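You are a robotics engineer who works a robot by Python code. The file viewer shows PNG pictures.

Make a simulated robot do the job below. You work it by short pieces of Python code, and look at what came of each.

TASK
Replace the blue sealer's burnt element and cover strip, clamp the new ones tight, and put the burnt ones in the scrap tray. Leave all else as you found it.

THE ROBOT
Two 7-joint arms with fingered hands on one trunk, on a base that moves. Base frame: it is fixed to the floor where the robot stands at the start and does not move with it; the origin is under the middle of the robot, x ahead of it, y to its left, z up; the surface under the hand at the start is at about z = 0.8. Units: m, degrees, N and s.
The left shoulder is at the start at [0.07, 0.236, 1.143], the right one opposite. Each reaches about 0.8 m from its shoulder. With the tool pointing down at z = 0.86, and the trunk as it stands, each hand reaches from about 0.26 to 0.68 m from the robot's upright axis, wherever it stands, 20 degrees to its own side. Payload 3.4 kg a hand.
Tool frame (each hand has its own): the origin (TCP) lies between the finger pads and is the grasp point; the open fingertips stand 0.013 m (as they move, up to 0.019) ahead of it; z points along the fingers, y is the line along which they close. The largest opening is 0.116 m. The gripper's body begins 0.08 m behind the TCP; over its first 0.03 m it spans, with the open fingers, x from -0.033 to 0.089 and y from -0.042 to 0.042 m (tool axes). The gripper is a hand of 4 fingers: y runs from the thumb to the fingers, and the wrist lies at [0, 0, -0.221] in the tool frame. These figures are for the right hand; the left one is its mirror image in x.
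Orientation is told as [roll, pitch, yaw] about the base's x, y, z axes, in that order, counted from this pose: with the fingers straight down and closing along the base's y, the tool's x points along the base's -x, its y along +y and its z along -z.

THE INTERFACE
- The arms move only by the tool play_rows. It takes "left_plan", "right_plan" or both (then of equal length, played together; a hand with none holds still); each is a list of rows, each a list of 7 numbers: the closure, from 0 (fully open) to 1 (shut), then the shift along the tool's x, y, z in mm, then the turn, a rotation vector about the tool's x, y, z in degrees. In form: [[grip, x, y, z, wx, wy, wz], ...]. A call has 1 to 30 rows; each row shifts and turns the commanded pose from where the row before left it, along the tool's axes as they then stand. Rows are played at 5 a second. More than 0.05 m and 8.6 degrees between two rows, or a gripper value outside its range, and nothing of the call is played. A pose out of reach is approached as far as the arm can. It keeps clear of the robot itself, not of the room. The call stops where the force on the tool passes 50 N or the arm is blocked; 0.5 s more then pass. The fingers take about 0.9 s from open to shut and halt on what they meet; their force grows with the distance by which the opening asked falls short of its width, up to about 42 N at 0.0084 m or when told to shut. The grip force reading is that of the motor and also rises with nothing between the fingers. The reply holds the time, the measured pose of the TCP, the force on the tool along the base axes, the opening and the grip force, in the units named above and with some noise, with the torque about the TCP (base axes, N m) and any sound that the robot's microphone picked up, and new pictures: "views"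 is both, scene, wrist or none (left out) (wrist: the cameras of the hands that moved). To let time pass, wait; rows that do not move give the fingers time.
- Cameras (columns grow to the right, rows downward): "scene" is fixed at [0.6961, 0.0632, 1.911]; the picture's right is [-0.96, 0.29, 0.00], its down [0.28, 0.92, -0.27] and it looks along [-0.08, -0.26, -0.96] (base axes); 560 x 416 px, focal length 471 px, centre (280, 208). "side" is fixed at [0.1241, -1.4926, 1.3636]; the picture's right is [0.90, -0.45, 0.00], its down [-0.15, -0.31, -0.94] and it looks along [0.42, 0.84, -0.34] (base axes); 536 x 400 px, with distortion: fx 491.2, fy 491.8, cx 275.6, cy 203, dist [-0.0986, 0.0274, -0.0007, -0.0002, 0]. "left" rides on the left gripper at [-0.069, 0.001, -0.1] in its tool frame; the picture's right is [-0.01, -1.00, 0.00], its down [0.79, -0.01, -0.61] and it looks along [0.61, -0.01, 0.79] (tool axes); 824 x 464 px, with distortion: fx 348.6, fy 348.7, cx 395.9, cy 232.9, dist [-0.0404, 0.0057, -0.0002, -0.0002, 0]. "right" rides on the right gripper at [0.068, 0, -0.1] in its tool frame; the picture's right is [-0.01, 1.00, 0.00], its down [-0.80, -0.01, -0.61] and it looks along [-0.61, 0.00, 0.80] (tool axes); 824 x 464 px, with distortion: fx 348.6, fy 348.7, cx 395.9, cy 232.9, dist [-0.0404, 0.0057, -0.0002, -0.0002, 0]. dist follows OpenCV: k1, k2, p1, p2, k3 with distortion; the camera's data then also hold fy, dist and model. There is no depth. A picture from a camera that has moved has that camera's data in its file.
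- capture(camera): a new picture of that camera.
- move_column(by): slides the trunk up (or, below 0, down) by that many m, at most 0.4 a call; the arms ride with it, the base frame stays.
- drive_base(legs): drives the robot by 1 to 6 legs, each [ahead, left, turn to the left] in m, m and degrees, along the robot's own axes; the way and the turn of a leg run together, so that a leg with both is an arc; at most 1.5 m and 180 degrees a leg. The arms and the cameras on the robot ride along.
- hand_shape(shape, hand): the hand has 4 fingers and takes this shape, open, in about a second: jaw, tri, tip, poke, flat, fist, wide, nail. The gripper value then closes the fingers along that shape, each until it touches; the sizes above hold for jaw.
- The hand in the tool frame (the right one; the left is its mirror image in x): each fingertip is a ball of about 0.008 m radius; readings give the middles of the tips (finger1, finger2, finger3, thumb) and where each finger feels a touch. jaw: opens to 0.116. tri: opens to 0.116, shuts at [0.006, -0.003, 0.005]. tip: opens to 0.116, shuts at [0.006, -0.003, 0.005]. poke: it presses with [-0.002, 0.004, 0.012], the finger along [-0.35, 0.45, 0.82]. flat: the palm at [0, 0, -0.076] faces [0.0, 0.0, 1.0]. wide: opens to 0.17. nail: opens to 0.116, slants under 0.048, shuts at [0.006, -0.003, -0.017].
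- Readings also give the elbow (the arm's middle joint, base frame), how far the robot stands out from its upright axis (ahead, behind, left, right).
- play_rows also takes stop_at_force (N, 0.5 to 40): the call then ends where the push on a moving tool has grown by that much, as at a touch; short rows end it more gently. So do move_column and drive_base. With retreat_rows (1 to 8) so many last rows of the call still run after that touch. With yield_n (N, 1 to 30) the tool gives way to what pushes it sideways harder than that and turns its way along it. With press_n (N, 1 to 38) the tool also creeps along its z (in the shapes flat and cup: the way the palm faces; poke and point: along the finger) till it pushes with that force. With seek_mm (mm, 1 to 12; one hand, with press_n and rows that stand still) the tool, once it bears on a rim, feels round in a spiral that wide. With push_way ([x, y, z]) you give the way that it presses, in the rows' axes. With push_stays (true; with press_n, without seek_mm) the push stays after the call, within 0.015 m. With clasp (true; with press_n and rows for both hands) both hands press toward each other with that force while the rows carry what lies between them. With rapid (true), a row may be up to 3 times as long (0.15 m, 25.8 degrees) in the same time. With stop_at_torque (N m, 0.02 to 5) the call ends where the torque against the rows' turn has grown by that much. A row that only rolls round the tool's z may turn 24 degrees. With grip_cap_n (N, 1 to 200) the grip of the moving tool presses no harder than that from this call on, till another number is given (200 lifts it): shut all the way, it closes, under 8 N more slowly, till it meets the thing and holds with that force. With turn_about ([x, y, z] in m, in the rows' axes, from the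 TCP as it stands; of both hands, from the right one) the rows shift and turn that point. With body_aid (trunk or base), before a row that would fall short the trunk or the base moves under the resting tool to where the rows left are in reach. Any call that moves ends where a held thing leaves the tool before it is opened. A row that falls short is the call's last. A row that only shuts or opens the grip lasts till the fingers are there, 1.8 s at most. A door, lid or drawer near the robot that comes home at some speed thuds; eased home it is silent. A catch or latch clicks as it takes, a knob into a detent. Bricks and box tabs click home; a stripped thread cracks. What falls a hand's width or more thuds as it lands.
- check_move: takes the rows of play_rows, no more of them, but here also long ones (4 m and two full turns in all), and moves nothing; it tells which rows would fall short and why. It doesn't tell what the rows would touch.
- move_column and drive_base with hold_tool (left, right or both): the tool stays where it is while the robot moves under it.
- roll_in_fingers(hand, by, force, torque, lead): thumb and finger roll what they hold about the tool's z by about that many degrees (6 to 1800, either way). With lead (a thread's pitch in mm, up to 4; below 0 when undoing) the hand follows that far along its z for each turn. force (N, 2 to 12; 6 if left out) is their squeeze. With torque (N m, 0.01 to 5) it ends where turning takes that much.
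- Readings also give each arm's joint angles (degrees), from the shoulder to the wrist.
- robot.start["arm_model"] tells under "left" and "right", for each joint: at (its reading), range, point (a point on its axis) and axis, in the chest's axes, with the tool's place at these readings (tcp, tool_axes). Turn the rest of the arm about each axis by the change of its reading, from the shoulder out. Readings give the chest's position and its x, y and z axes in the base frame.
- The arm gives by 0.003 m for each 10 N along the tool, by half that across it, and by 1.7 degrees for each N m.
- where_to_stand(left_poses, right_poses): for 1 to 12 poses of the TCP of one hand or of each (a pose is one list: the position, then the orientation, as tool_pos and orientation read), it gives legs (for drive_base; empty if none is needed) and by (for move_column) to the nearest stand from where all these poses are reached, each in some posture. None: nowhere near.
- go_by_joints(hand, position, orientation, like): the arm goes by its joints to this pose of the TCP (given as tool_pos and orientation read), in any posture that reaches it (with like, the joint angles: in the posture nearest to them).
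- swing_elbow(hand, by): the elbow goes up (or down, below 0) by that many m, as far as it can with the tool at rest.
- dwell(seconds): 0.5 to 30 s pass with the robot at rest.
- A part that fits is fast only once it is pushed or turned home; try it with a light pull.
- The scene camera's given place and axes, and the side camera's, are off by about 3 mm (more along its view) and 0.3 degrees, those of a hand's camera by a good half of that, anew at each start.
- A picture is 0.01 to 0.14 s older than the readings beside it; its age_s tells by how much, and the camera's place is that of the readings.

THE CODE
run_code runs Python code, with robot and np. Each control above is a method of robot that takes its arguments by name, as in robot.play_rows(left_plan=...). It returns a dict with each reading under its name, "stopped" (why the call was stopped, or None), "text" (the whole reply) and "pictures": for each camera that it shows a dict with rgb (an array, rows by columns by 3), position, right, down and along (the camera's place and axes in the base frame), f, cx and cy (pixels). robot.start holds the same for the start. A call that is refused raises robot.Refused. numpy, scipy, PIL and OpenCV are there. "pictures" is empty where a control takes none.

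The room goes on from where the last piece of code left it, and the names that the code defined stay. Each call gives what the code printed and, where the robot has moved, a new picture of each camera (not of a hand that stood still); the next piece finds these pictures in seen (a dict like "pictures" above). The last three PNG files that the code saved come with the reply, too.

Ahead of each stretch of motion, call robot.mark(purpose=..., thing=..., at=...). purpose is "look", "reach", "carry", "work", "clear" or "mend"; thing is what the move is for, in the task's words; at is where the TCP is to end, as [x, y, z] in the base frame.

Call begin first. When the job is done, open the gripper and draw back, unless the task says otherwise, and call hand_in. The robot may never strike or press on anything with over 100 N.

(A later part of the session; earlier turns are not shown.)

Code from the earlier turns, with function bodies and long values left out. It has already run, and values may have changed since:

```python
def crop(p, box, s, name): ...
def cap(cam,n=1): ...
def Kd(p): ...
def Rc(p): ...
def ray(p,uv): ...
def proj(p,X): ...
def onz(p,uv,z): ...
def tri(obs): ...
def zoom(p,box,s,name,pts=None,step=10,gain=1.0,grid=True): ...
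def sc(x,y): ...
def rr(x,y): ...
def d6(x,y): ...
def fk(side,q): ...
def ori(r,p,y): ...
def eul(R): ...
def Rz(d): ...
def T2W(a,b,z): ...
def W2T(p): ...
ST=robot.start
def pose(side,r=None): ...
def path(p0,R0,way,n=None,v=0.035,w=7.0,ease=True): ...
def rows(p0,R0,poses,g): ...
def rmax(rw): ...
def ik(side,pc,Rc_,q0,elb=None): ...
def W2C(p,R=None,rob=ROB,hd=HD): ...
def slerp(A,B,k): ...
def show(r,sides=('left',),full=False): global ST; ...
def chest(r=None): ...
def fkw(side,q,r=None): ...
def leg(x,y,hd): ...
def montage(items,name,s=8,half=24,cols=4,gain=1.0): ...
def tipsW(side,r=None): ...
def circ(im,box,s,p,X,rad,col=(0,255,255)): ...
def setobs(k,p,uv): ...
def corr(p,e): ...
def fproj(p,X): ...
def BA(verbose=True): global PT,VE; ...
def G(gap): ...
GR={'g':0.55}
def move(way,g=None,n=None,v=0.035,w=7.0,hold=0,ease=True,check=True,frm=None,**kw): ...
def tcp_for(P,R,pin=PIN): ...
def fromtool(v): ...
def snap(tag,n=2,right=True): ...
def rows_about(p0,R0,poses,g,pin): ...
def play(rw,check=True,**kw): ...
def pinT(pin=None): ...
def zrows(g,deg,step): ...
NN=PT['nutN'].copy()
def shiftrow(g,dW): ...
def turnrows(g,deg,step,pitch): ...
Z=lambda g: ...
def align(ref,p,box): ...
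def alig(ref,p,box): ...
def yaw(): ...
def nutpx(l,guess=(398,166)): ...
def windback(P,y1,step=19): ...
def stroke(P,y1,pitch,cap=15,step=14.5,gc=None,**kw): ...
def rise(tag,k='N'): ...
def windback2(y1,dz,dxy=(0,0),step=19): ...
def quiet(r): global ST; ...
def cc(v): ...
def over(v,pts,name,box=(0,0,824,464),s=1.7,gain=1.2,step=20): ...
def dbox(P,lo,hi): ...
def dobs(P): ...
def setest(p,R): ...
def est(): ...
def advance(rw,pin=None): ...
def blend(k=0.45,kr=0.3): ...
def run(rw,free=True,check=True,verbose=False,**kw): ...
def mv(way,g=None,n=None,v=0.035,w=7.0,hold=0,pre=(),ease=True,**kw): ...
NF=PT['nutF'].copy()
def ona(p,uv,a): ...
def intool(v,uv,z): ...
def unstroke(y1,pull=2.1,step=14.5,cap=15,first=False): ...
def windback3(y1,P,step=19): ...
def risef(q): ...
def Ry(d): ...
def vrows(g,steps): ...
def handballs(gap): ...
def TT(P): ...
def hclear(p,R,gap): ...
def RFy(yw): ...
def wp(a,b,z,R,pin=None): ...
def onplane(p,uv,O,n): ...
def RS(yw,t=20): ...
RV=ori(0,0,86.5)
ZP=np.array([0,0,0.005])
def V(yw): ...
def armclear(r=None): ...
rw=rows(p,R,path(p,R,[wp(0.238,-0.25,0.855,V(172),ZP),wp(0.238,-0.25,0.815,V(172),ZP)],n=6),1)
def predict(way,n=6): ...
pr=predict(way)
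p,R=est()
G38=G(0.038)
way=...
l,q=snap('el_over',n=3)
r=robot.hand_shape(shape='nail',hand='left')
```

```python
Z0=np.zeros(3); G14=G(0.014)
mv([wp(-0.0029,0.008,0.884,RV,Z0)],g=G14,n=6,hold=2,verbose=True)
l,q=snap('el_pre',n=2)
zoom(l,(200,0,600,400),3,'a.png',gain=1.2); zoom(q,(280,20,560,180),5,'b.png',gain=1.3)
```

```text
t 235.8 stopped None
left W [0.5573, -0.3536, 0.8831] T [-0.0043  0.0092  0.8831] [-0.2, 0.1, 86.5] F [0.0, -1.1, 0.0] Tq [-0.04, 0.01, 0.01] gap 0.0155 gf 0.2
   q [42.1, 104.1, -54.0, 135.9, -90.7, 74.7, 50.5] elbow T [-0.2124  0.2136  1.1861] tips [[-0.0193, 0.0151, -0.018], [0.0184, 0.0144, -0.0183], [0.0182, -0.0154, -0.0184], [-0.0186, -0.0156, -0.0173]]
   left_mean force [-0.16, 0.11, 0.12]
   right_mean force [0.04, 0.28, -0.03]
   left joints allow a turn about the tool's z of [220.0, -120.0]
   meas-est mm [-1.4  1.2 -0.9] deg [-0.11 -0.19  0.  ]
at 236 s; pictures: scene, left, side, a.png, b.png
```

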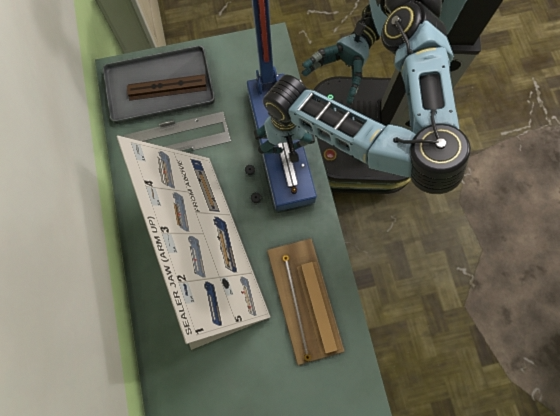

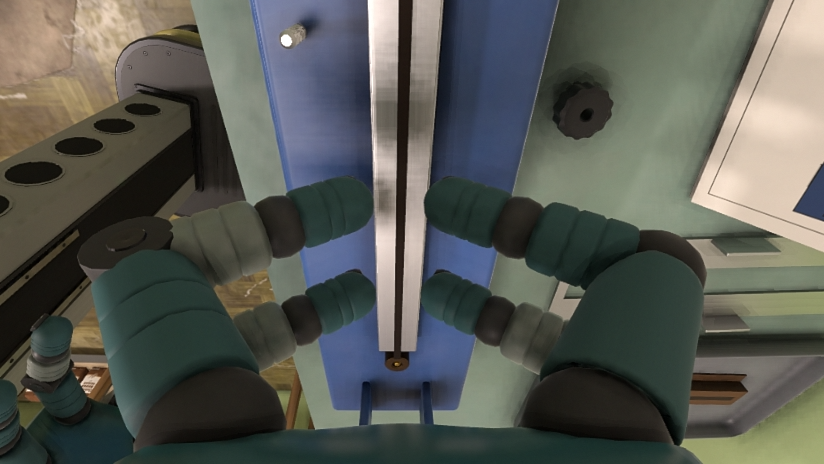

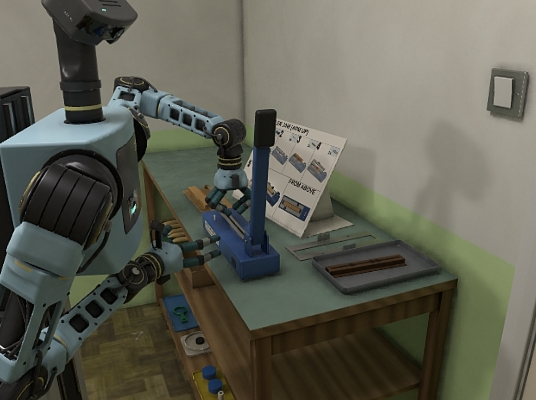

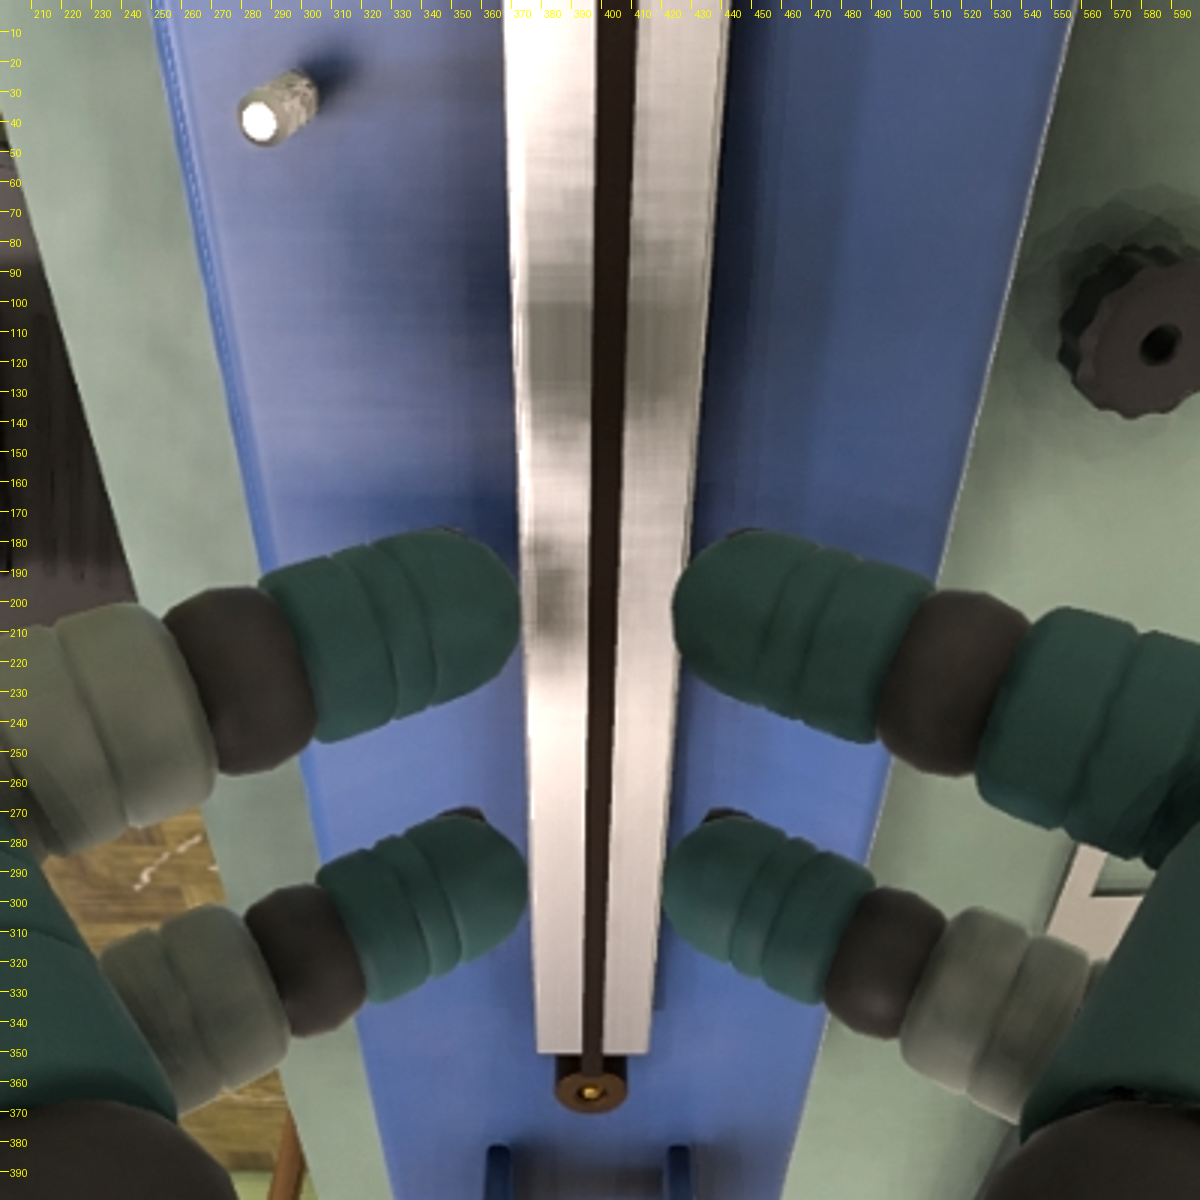

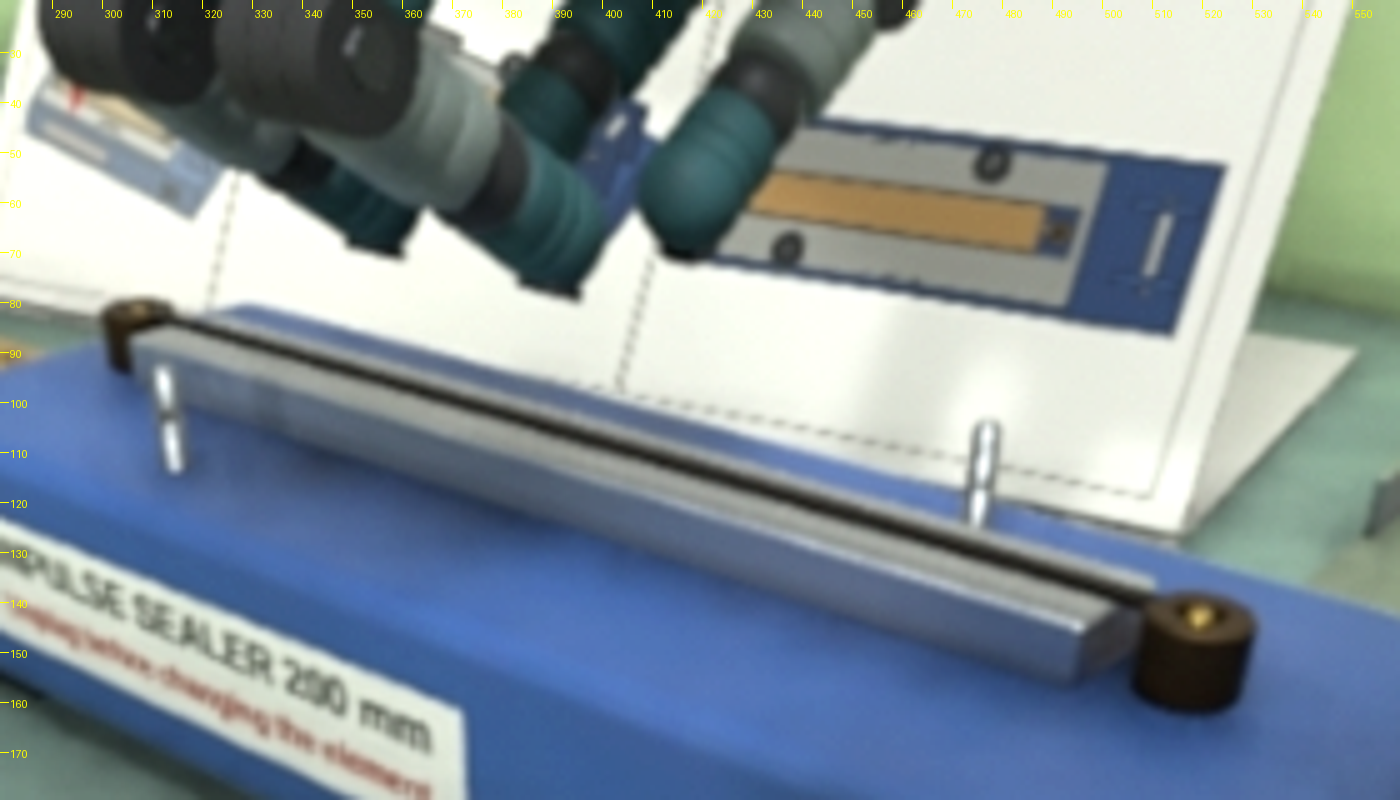

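```python
def ribbon(l,vs,u0=400,half=16,dark=True):
    g=l['rgb'].astype(float).mean(2); out=[]
    for v in vs:
        row=g[v-2:v+3,u0-half:u0+half+1].mean(0); row=row if dark else -row
        th=(row.min()+np.sort(row)[-6:].mean())/2; i=np.where(row<th)[0]; a,b=i[0],i[-1]
        ua=a-(th-row[a])/(row[a-1]-row[a]); ub=b+(th-row[b])/(row[b+1]-row[b]); out.append((u0-half+(ua+ub)/2,v,ub-ua))
    return np.array(out)
rb=ribbon(l,[20,60,150,240,270,335],u0=401,half=14); print(rb)
pts=np.array([intool(l,uv[:2],0.8675) for uv in rb]); print(pts*1000); k=np.polyfit(pts[:,0],pts[:,1],1); print('slope deg',np.degrees(k[0]),'y0',k[1]*1000, 'post',intool(l,(396.7,363.3),0.868)*1000)
p,R=est(); print('est',W2T(p)*1000)
G9=G(0.009)
r=run([[G9,0,k[1]*1000+0.2,10,0,0,0],[G9,0,0,10,0,0,0],[G9,0,0,2,0,0,0]],verbose=True)
l,q=snap('el_pre2',n=2)
zoom(l,(300,100,500,400),4,'a.png',gain=1.2); zoom(q,(330,60,460,140),10,'b.png',gain=1.5)
```

```text
[[404.9734  20.      13.7829]
 [404.0804  60.      12.9524]
 [401.8417 150.      10.7525]
 [399.847  240.       9.149 ]
 [398.9368 270.       8.6273]
 [397.2559 335.       7.1828]]
[[-59.6562  -1.1581  15.5   ]
 [-48.9248  -1.1537  15.5188]
 [-19.3952  -1.0678  15.57  ]
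 [ 21.4842  -1.0657  15.6413]
 [ 38.9944  -0.956   15.6715]
 [ 87.3856  -0.8174  15.7555]]
slope deg 0.12718528089709527 y0 -1.0437942829439082 post [113.9767  -0.8344  15.302 ]
est [ -3.5151   8.5205 883.595 ]
t 237.0 stopped None
left W [0.5577, -0.3552, 0.8619] T [-0.0038  0.0076  0.8619] [-0.2, 0.1, 86.5] F [-0.2, 0.3, -0.1] Tq [0.0, -0.03, 0.02] gap 0.0095 gf 0.0
   q [39.8, 102.4, -56.1, 135.1, -94.5, 72.0, 51.5] elbow T [-0.2069  0.2169  1.179 ] tips [[-0.0192, 0.0118, -0.019], [0.0186, 0.0129, -0.0178], [0.0184, -0.0116, -0.0188], [-0.0193, -0.0118, -0.0178]]
   left joints allow a turn about the tool's z of [220.0, -120.0]
   meas-est mm [-1.1 -0.9  0.3] deg [-0.08 -0.14  0.  ]
at 237 s; pictures: scene, left, side, a.png, b.png
```

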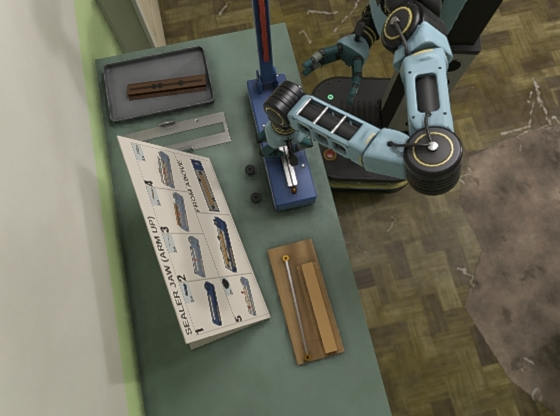

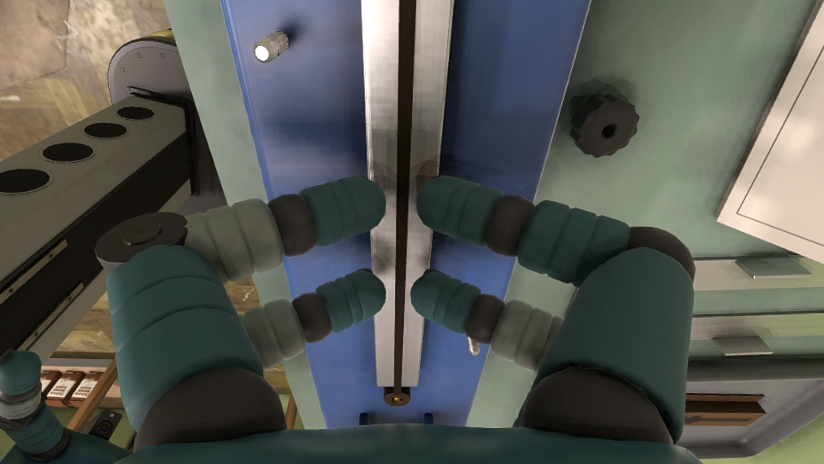

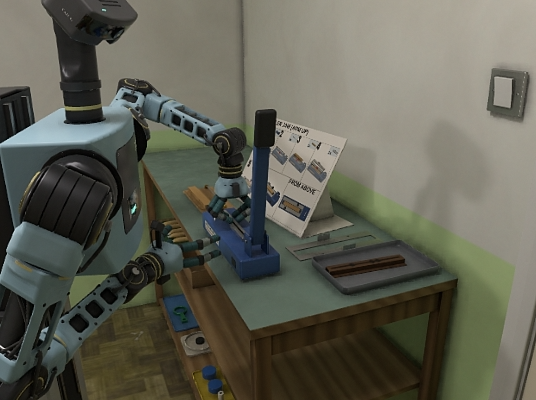

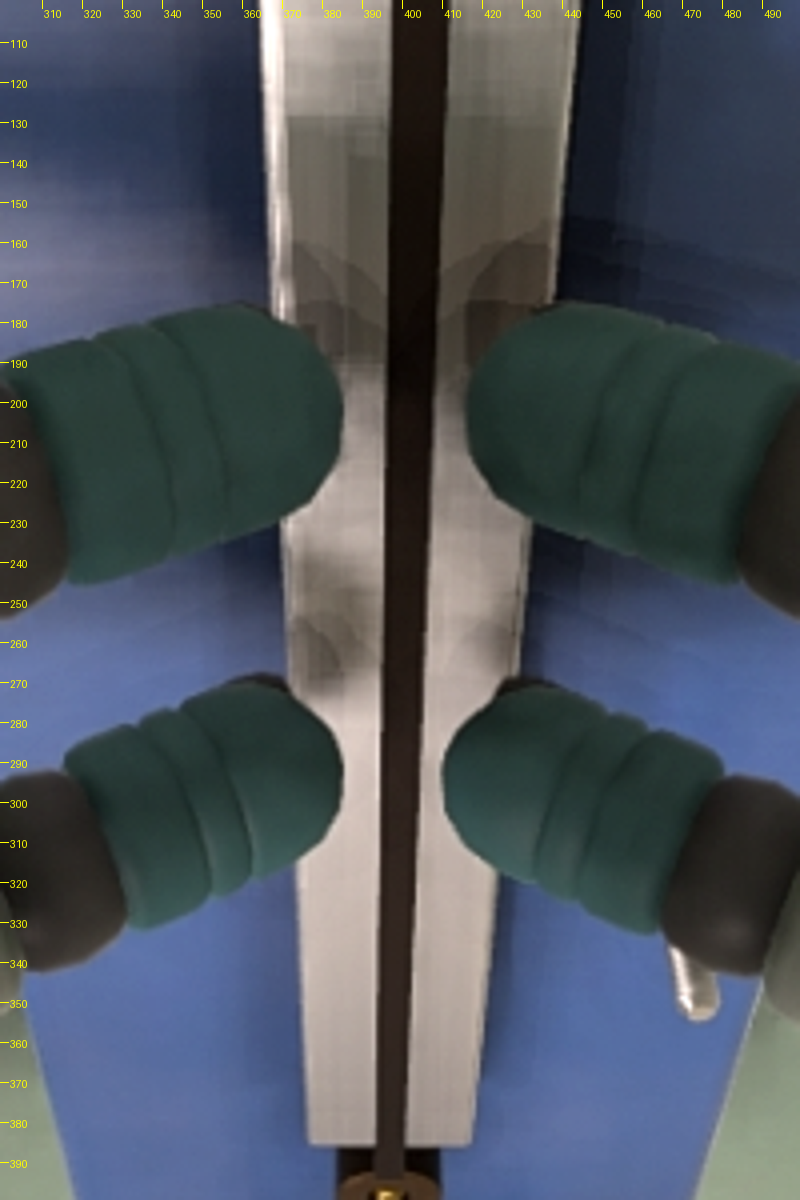

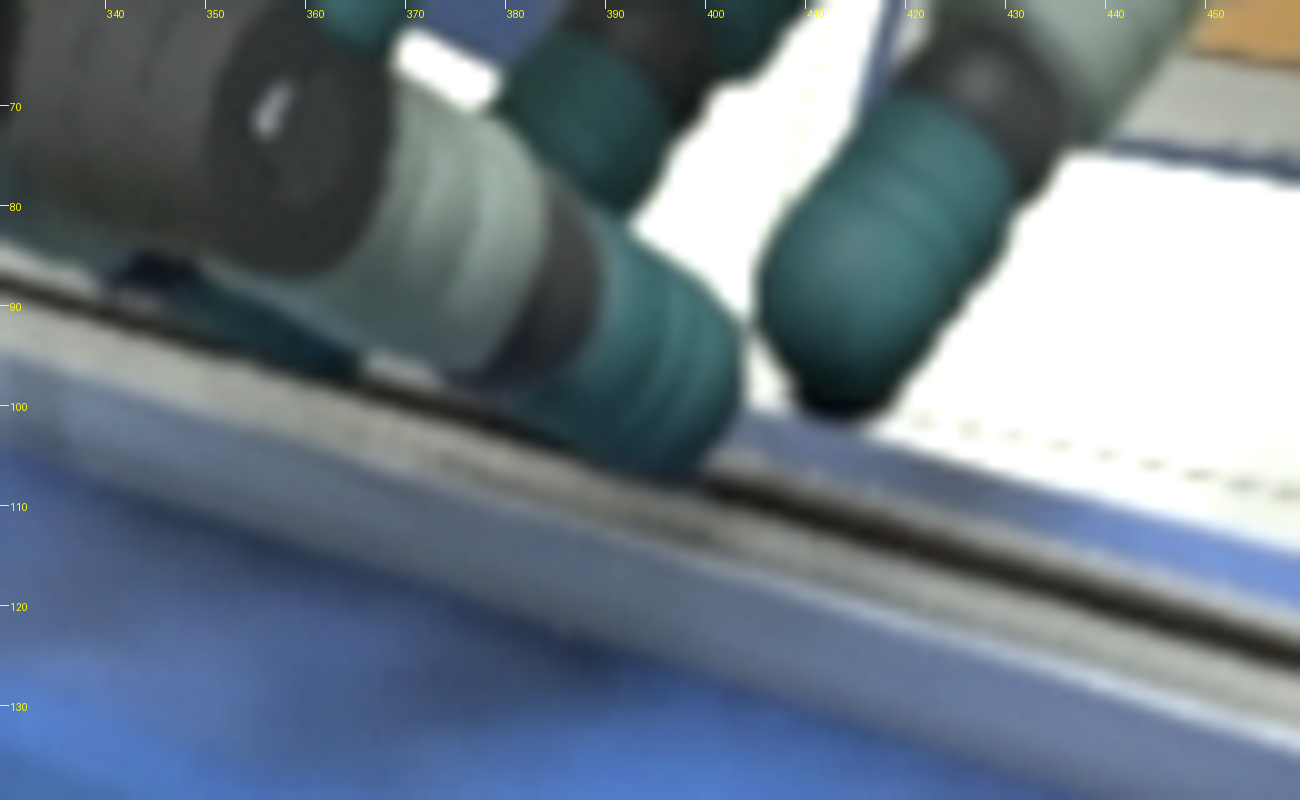

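```python
r=run([[G9,0,-0.4,1.5,0,0,0]]+[Z(G9)]*5,press_n=3,verbose=True)
l,q=snap('el_touch',n=1); zoom(q,(330,60,460,140),10,'a.png',gain=1.5)
if r['left_touch'][0] is not None if 'left_touch' in r else False:
    r=run([Z(1)]*5,press_n=3,grip_cap_n=5,verbose=True)
    l,q=snap('el_grip',n=2); zoom(q,(330,60,460,140),10,'b.png',gain=1.5); zoom(l,(300,100,500,420),4,'c.png',gain=1.2)
```

```text
t 238.5 stopped None
left W [0.5573, -0.3541, 0.8571] T [-0.0042  0.0087  0.8571] [-0.2, 0.1, 86.5] F [0.6, 0.6, 2.5] Tq [-0.04, -0.02, -0.01] gap 0.0096 gf 0.1
   q [39.2, 102.0, -56.5, 134.8, -95.4, 71.5, 51.7] elbow T [-0.2056  0.2175  1.1786] tips [[-0.0192, 0.0118, -0.019], [0.0186, 0.0129, -0.0178], [0.0184, -0.0116, -0.0188], [-0.0195, -0.013, -0.018]]
   left_mean force [-0.01, 0.2, 1.39]
   left_touch [None, [0.0181, 0.0094, -0.0095], [0.017, -0.0101, -0.0096], [-0.019, -0.01, -0.0091]]
   right_mean force [0.1, 0.18, 0.04]
   left joints allow a turn about the tool's z of [220.0, -120.0]
at 239 s; pictures: scene, left, side, a.png
```

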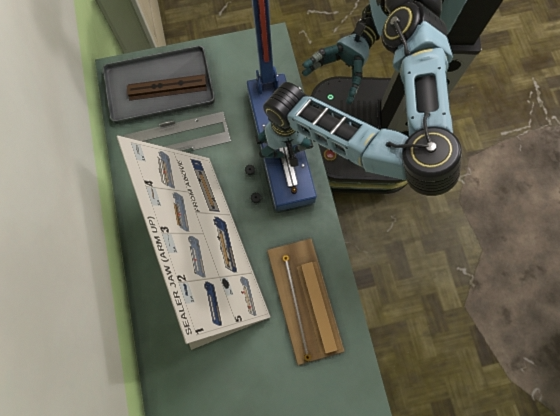

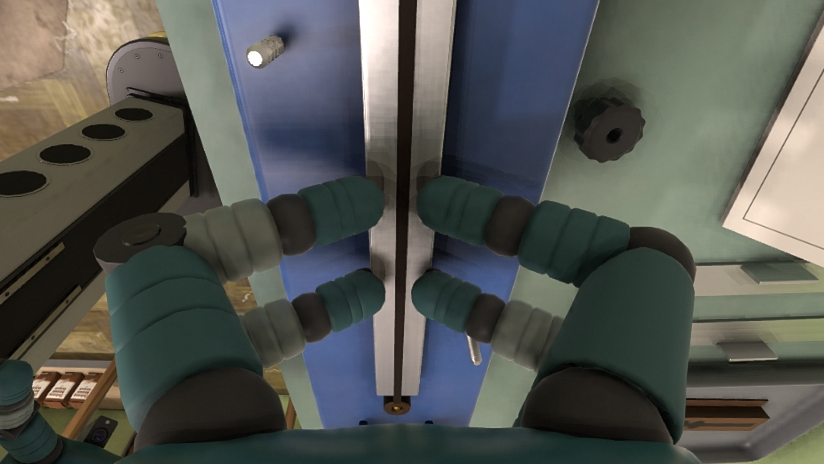

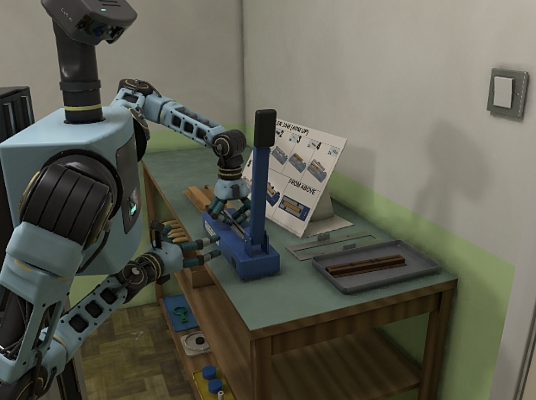

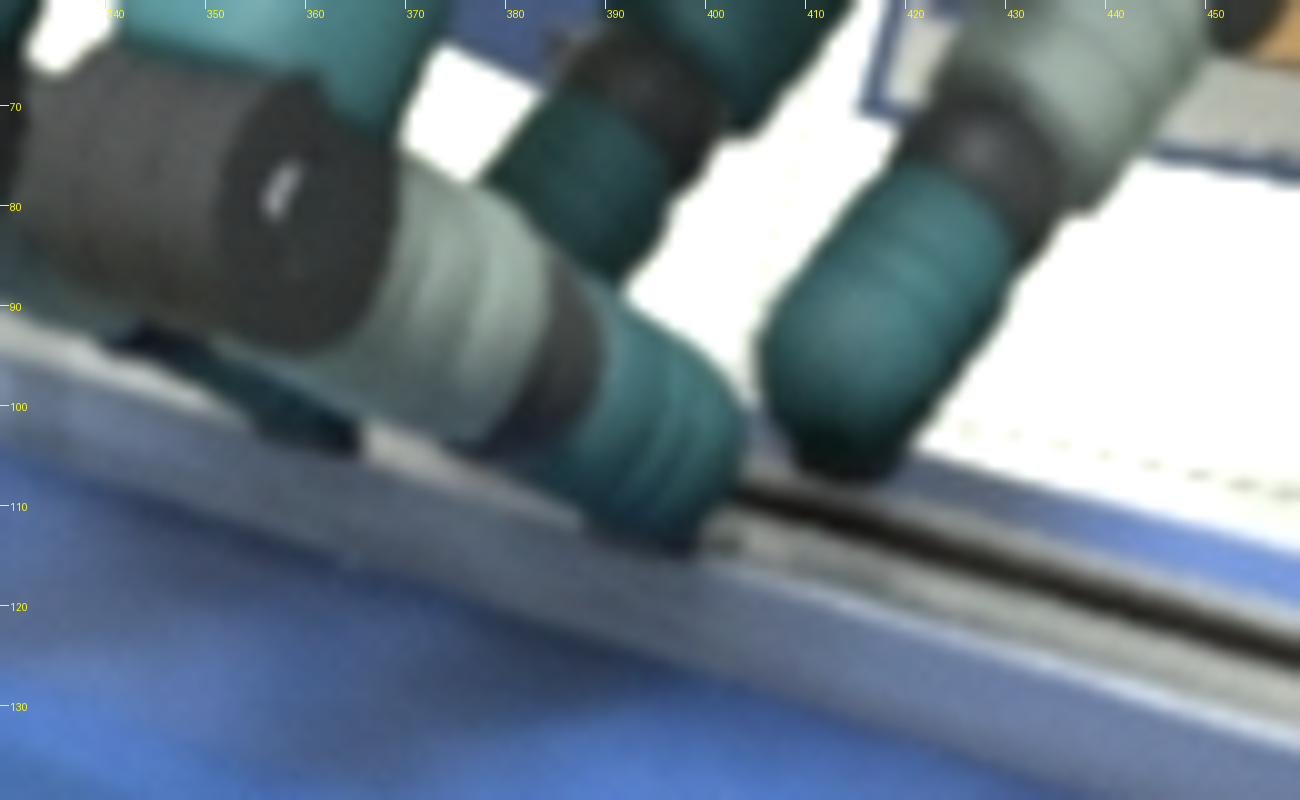

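```python
robot.mark(purpose='reach',thing='burnt element, pinch its ribbon',at=[float(x) for x in pose('left')[0]])
r=run([Z(1)]*6,press_n=3,grip_cap_n=6,verbose=True)
l,q=snap('el_grip',n=2); zoom(q,(330,60,460,140),10,'b.png',gain=1.5); zoom(l,(300,100,500,420),4,'c.png',gain=1.2)
```

```text
t 239.9 stopped None
left W [0.5576, -0.3539, 0.8567] T [-0.0039  0.0089  0.8567] [-0.2, 0.1, 86.5] F [0.3, 0.0, 1.2] Tq [0.01, 0.04, -0.03] gap 0.0 gf 6.1
   q [39.2, 102.0, -56.5, 134.7, -95.4, 71.4, 51.6] elbow T [-0.2056  0.2175  1.1786] tips [[-0.0183, 0.0064, -0.0183], [0.0196, 0.0056, -0.0184], [0.019, -0.0056, -0.0174], [-0.0189, -0.0053, -0.0177]]
   left_mean force [0.25, 0.05, 2.3]
   right_mean force [0.2, -0.21, -0.13]
   left joints allow a turn about the tool's z of [220.0, -120.0]
at 240 s; pictures: scene, left, side, b.png, c.png
```

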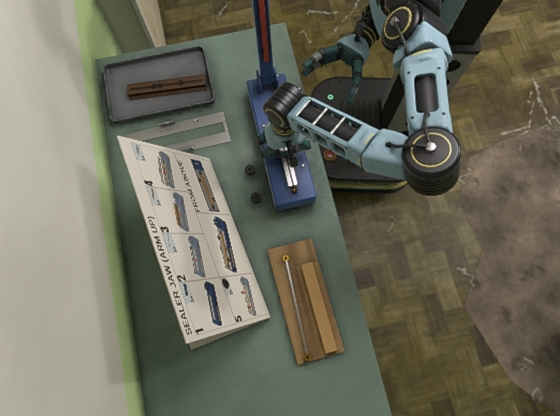

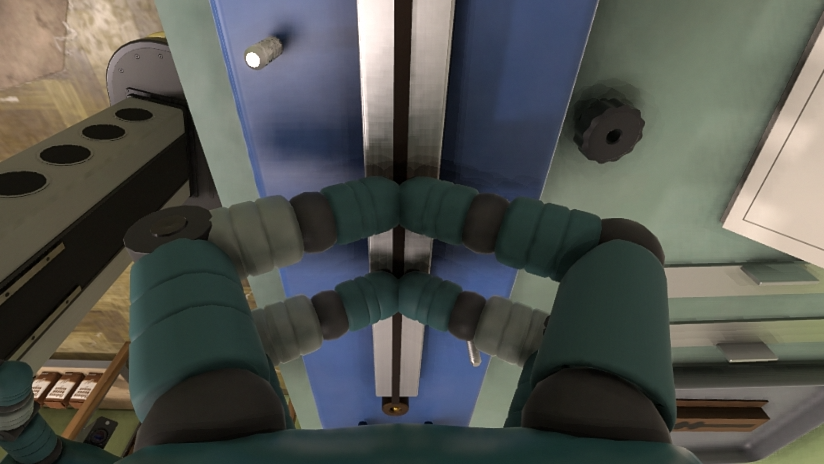

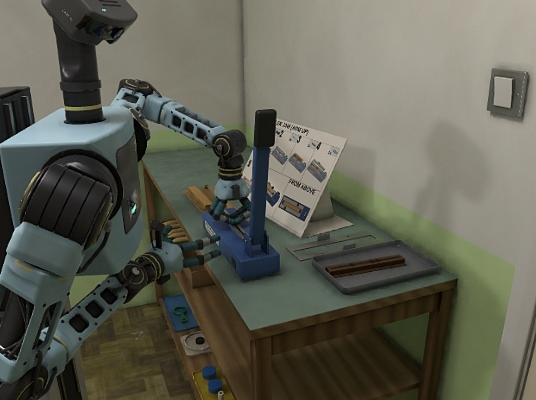

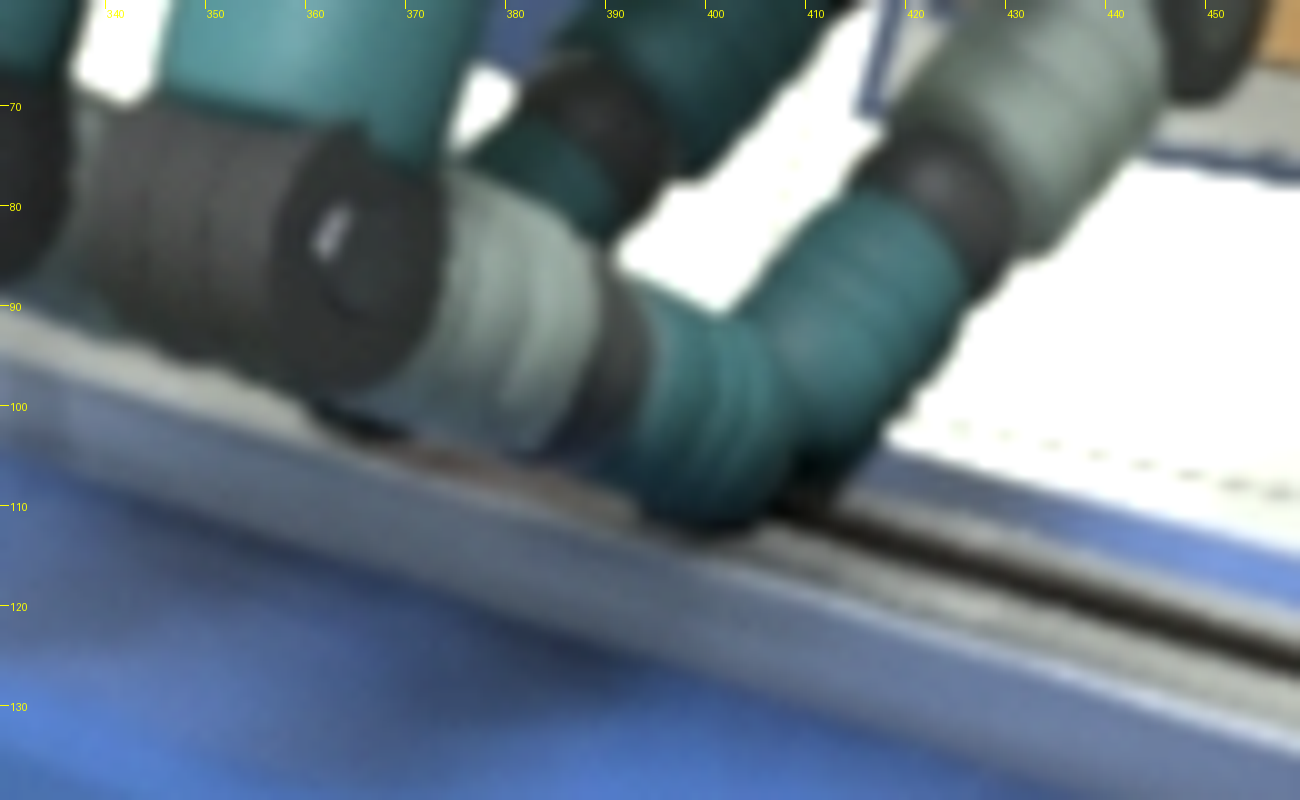

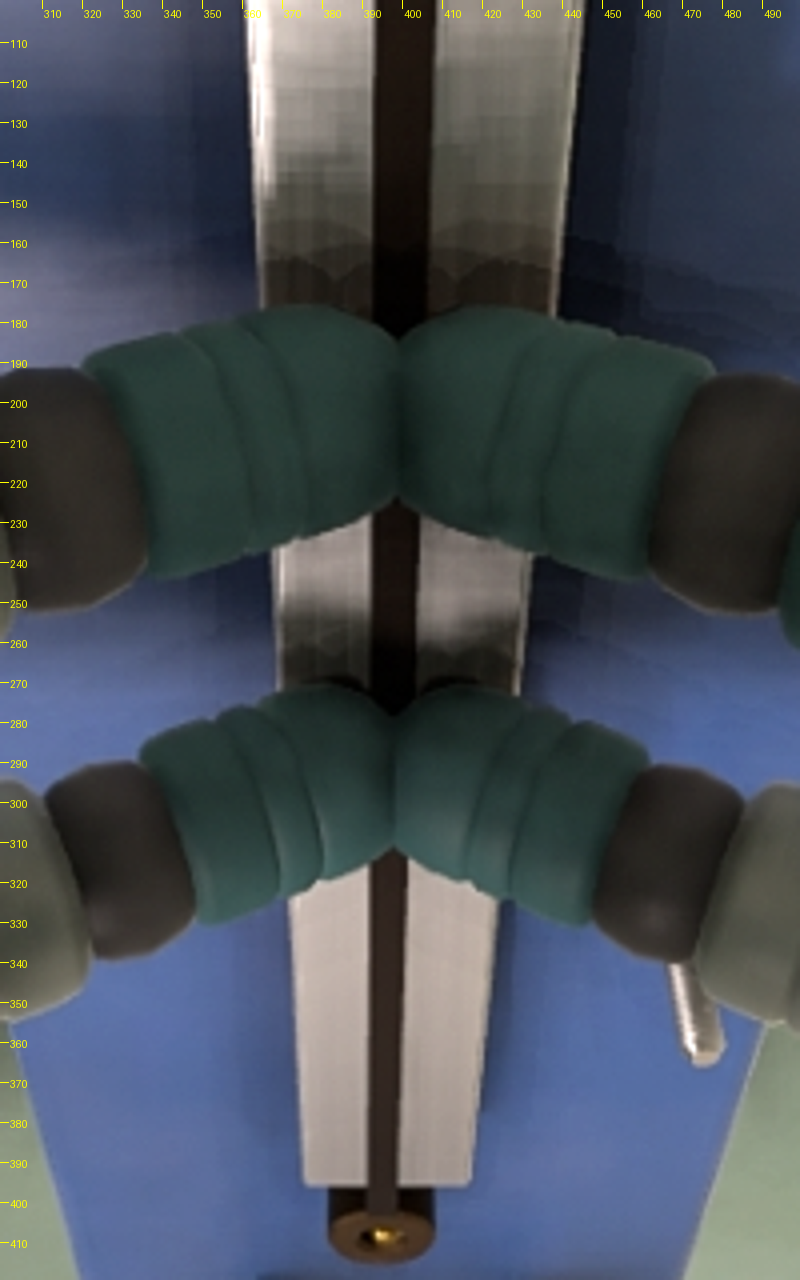

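```python
r=run([Z(1)]*4,press_n=3,grip_cap_n=20,verbose=True)
l,q=snap('el_grip2',n=2); zoom(q,(330,60,460,140),10,'b.png',gain=1.5); zoom(l,(300,100,500,420),4,'c.png',gain=1.2)
```

```text
t 240.9 stopped None
left W [0.5589, -0.3537, 0.8574] T [-0.0027  0.0092  0.8574] [-0.2, 0.2, 86.5] F [0.8, 0.9, 1.7] Tq [-0.06, 0.0, -0.04] gap 0.0 gf 20.3
   q [39.1, 101.9, -56.5, 134.7, -95.3, 71.4, 51.5] elbow T [-0.2056  0.2175  1.1786] tips [[-0.0183, 0.0064, -0.0183], [0.0196, 0.0056, -0.0184], [0.0188, -0.0055, -0.0185], [-0.0189, -0.0053, -0.0177]]
   left_mean force [0.69, 0.37, 2.24]
   right_mean force [0.16, -0.31, 0.39]
   left joints allow a turn about the tool's z of [220.0, -120.0]
at 241 s; pictures: scene, side, b.png, c.png
```

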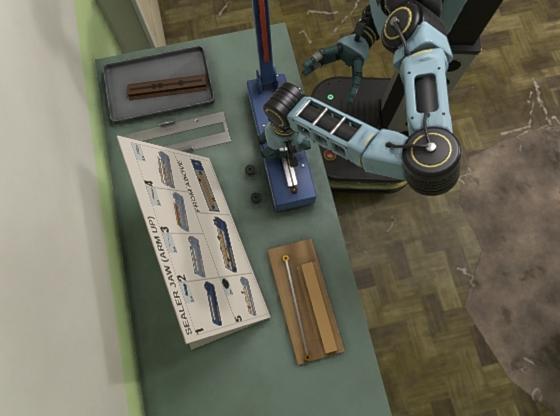

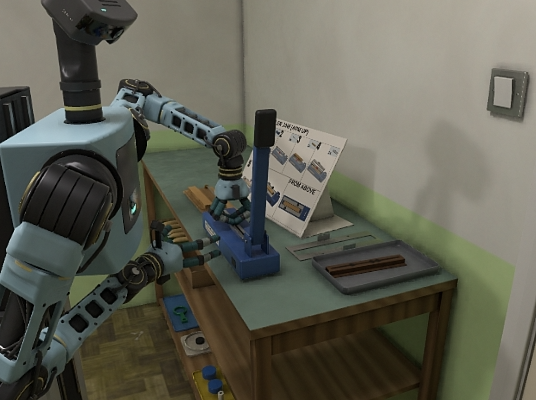

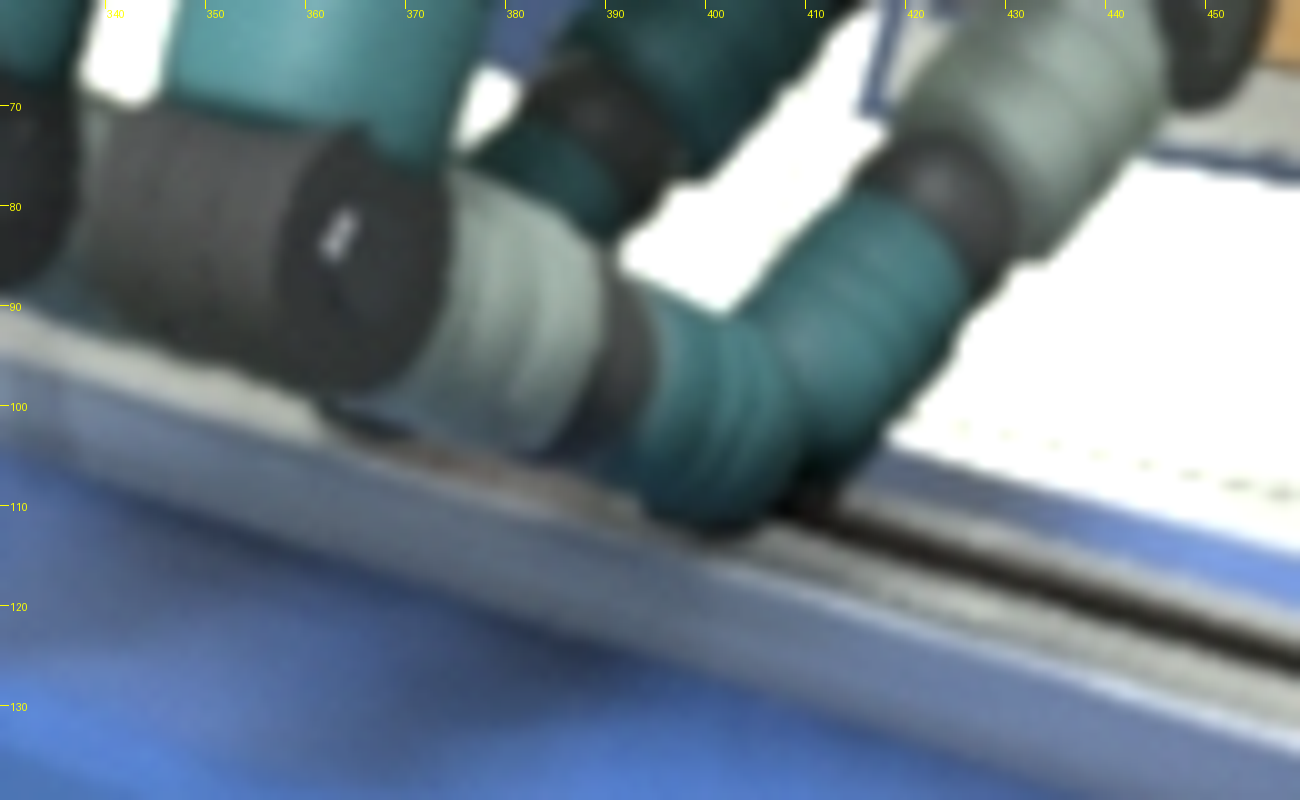

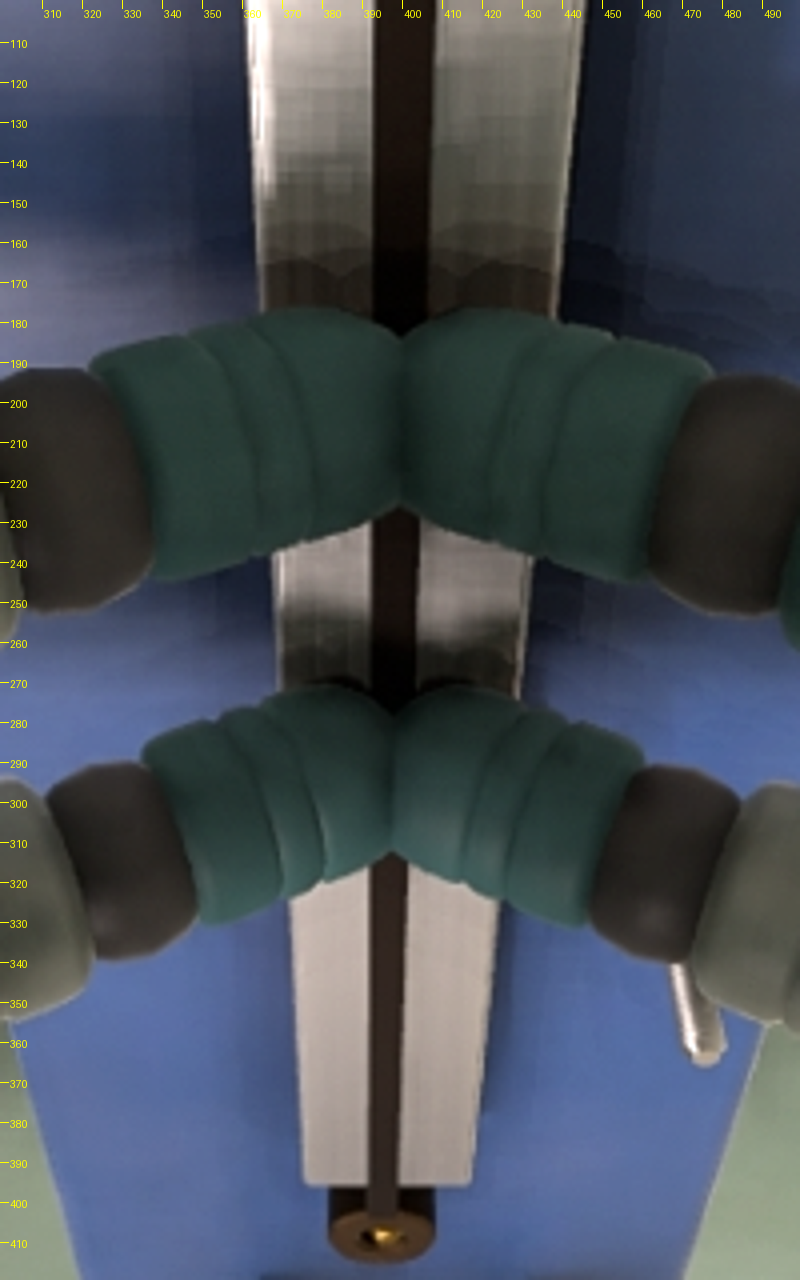

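```python
ELREF=l; ELREF_R=q
robot.mark(purpose='carry',thing='burnt element, to the scrap tray',at=[float(x) for x in T2W(0.262,-0.2,0.81)])
r=run(vrows(1,[2,2,3]),verbose=True)
l,q=snap('el_up1',n=2); zoom(q,(280,40,560,180),5,'b.png',gain=1.5); zoom(l,(300,100,500,420),4,'c.png',gain=1.2)
```

```text
t 242.1 stopped None
left W [0.5595, -0.3549, 0.8615] T [-0.002   0.008   0.8615] [-0.2, 0.1, 86.5] F [0.3, -0.5, -0.2] Tq [-0.02, -0.03, -0.04] gap 0.0 gf 20.2
   q [39.6, 102.5, -56.0, 135.0, -94.5, 71.9, 51.4] elbow T [-0.2062  0.2153  1.1782] tips [[-0.0183, 0.0064, -0.0183], [0.0196, 0.0056, -0.0184], [0.0188, -0.0055, -0.0185], [-0.0191, -0.0044, -0.018]]
   left joints allow a turn about the tool's z of [220.0, -120.0]
   meas-est mm [ 2.2 -0.7 -2.9] deg [0. 0. 0.]
at 242 s; pictures: scene, left, side, b.png, c.png
```

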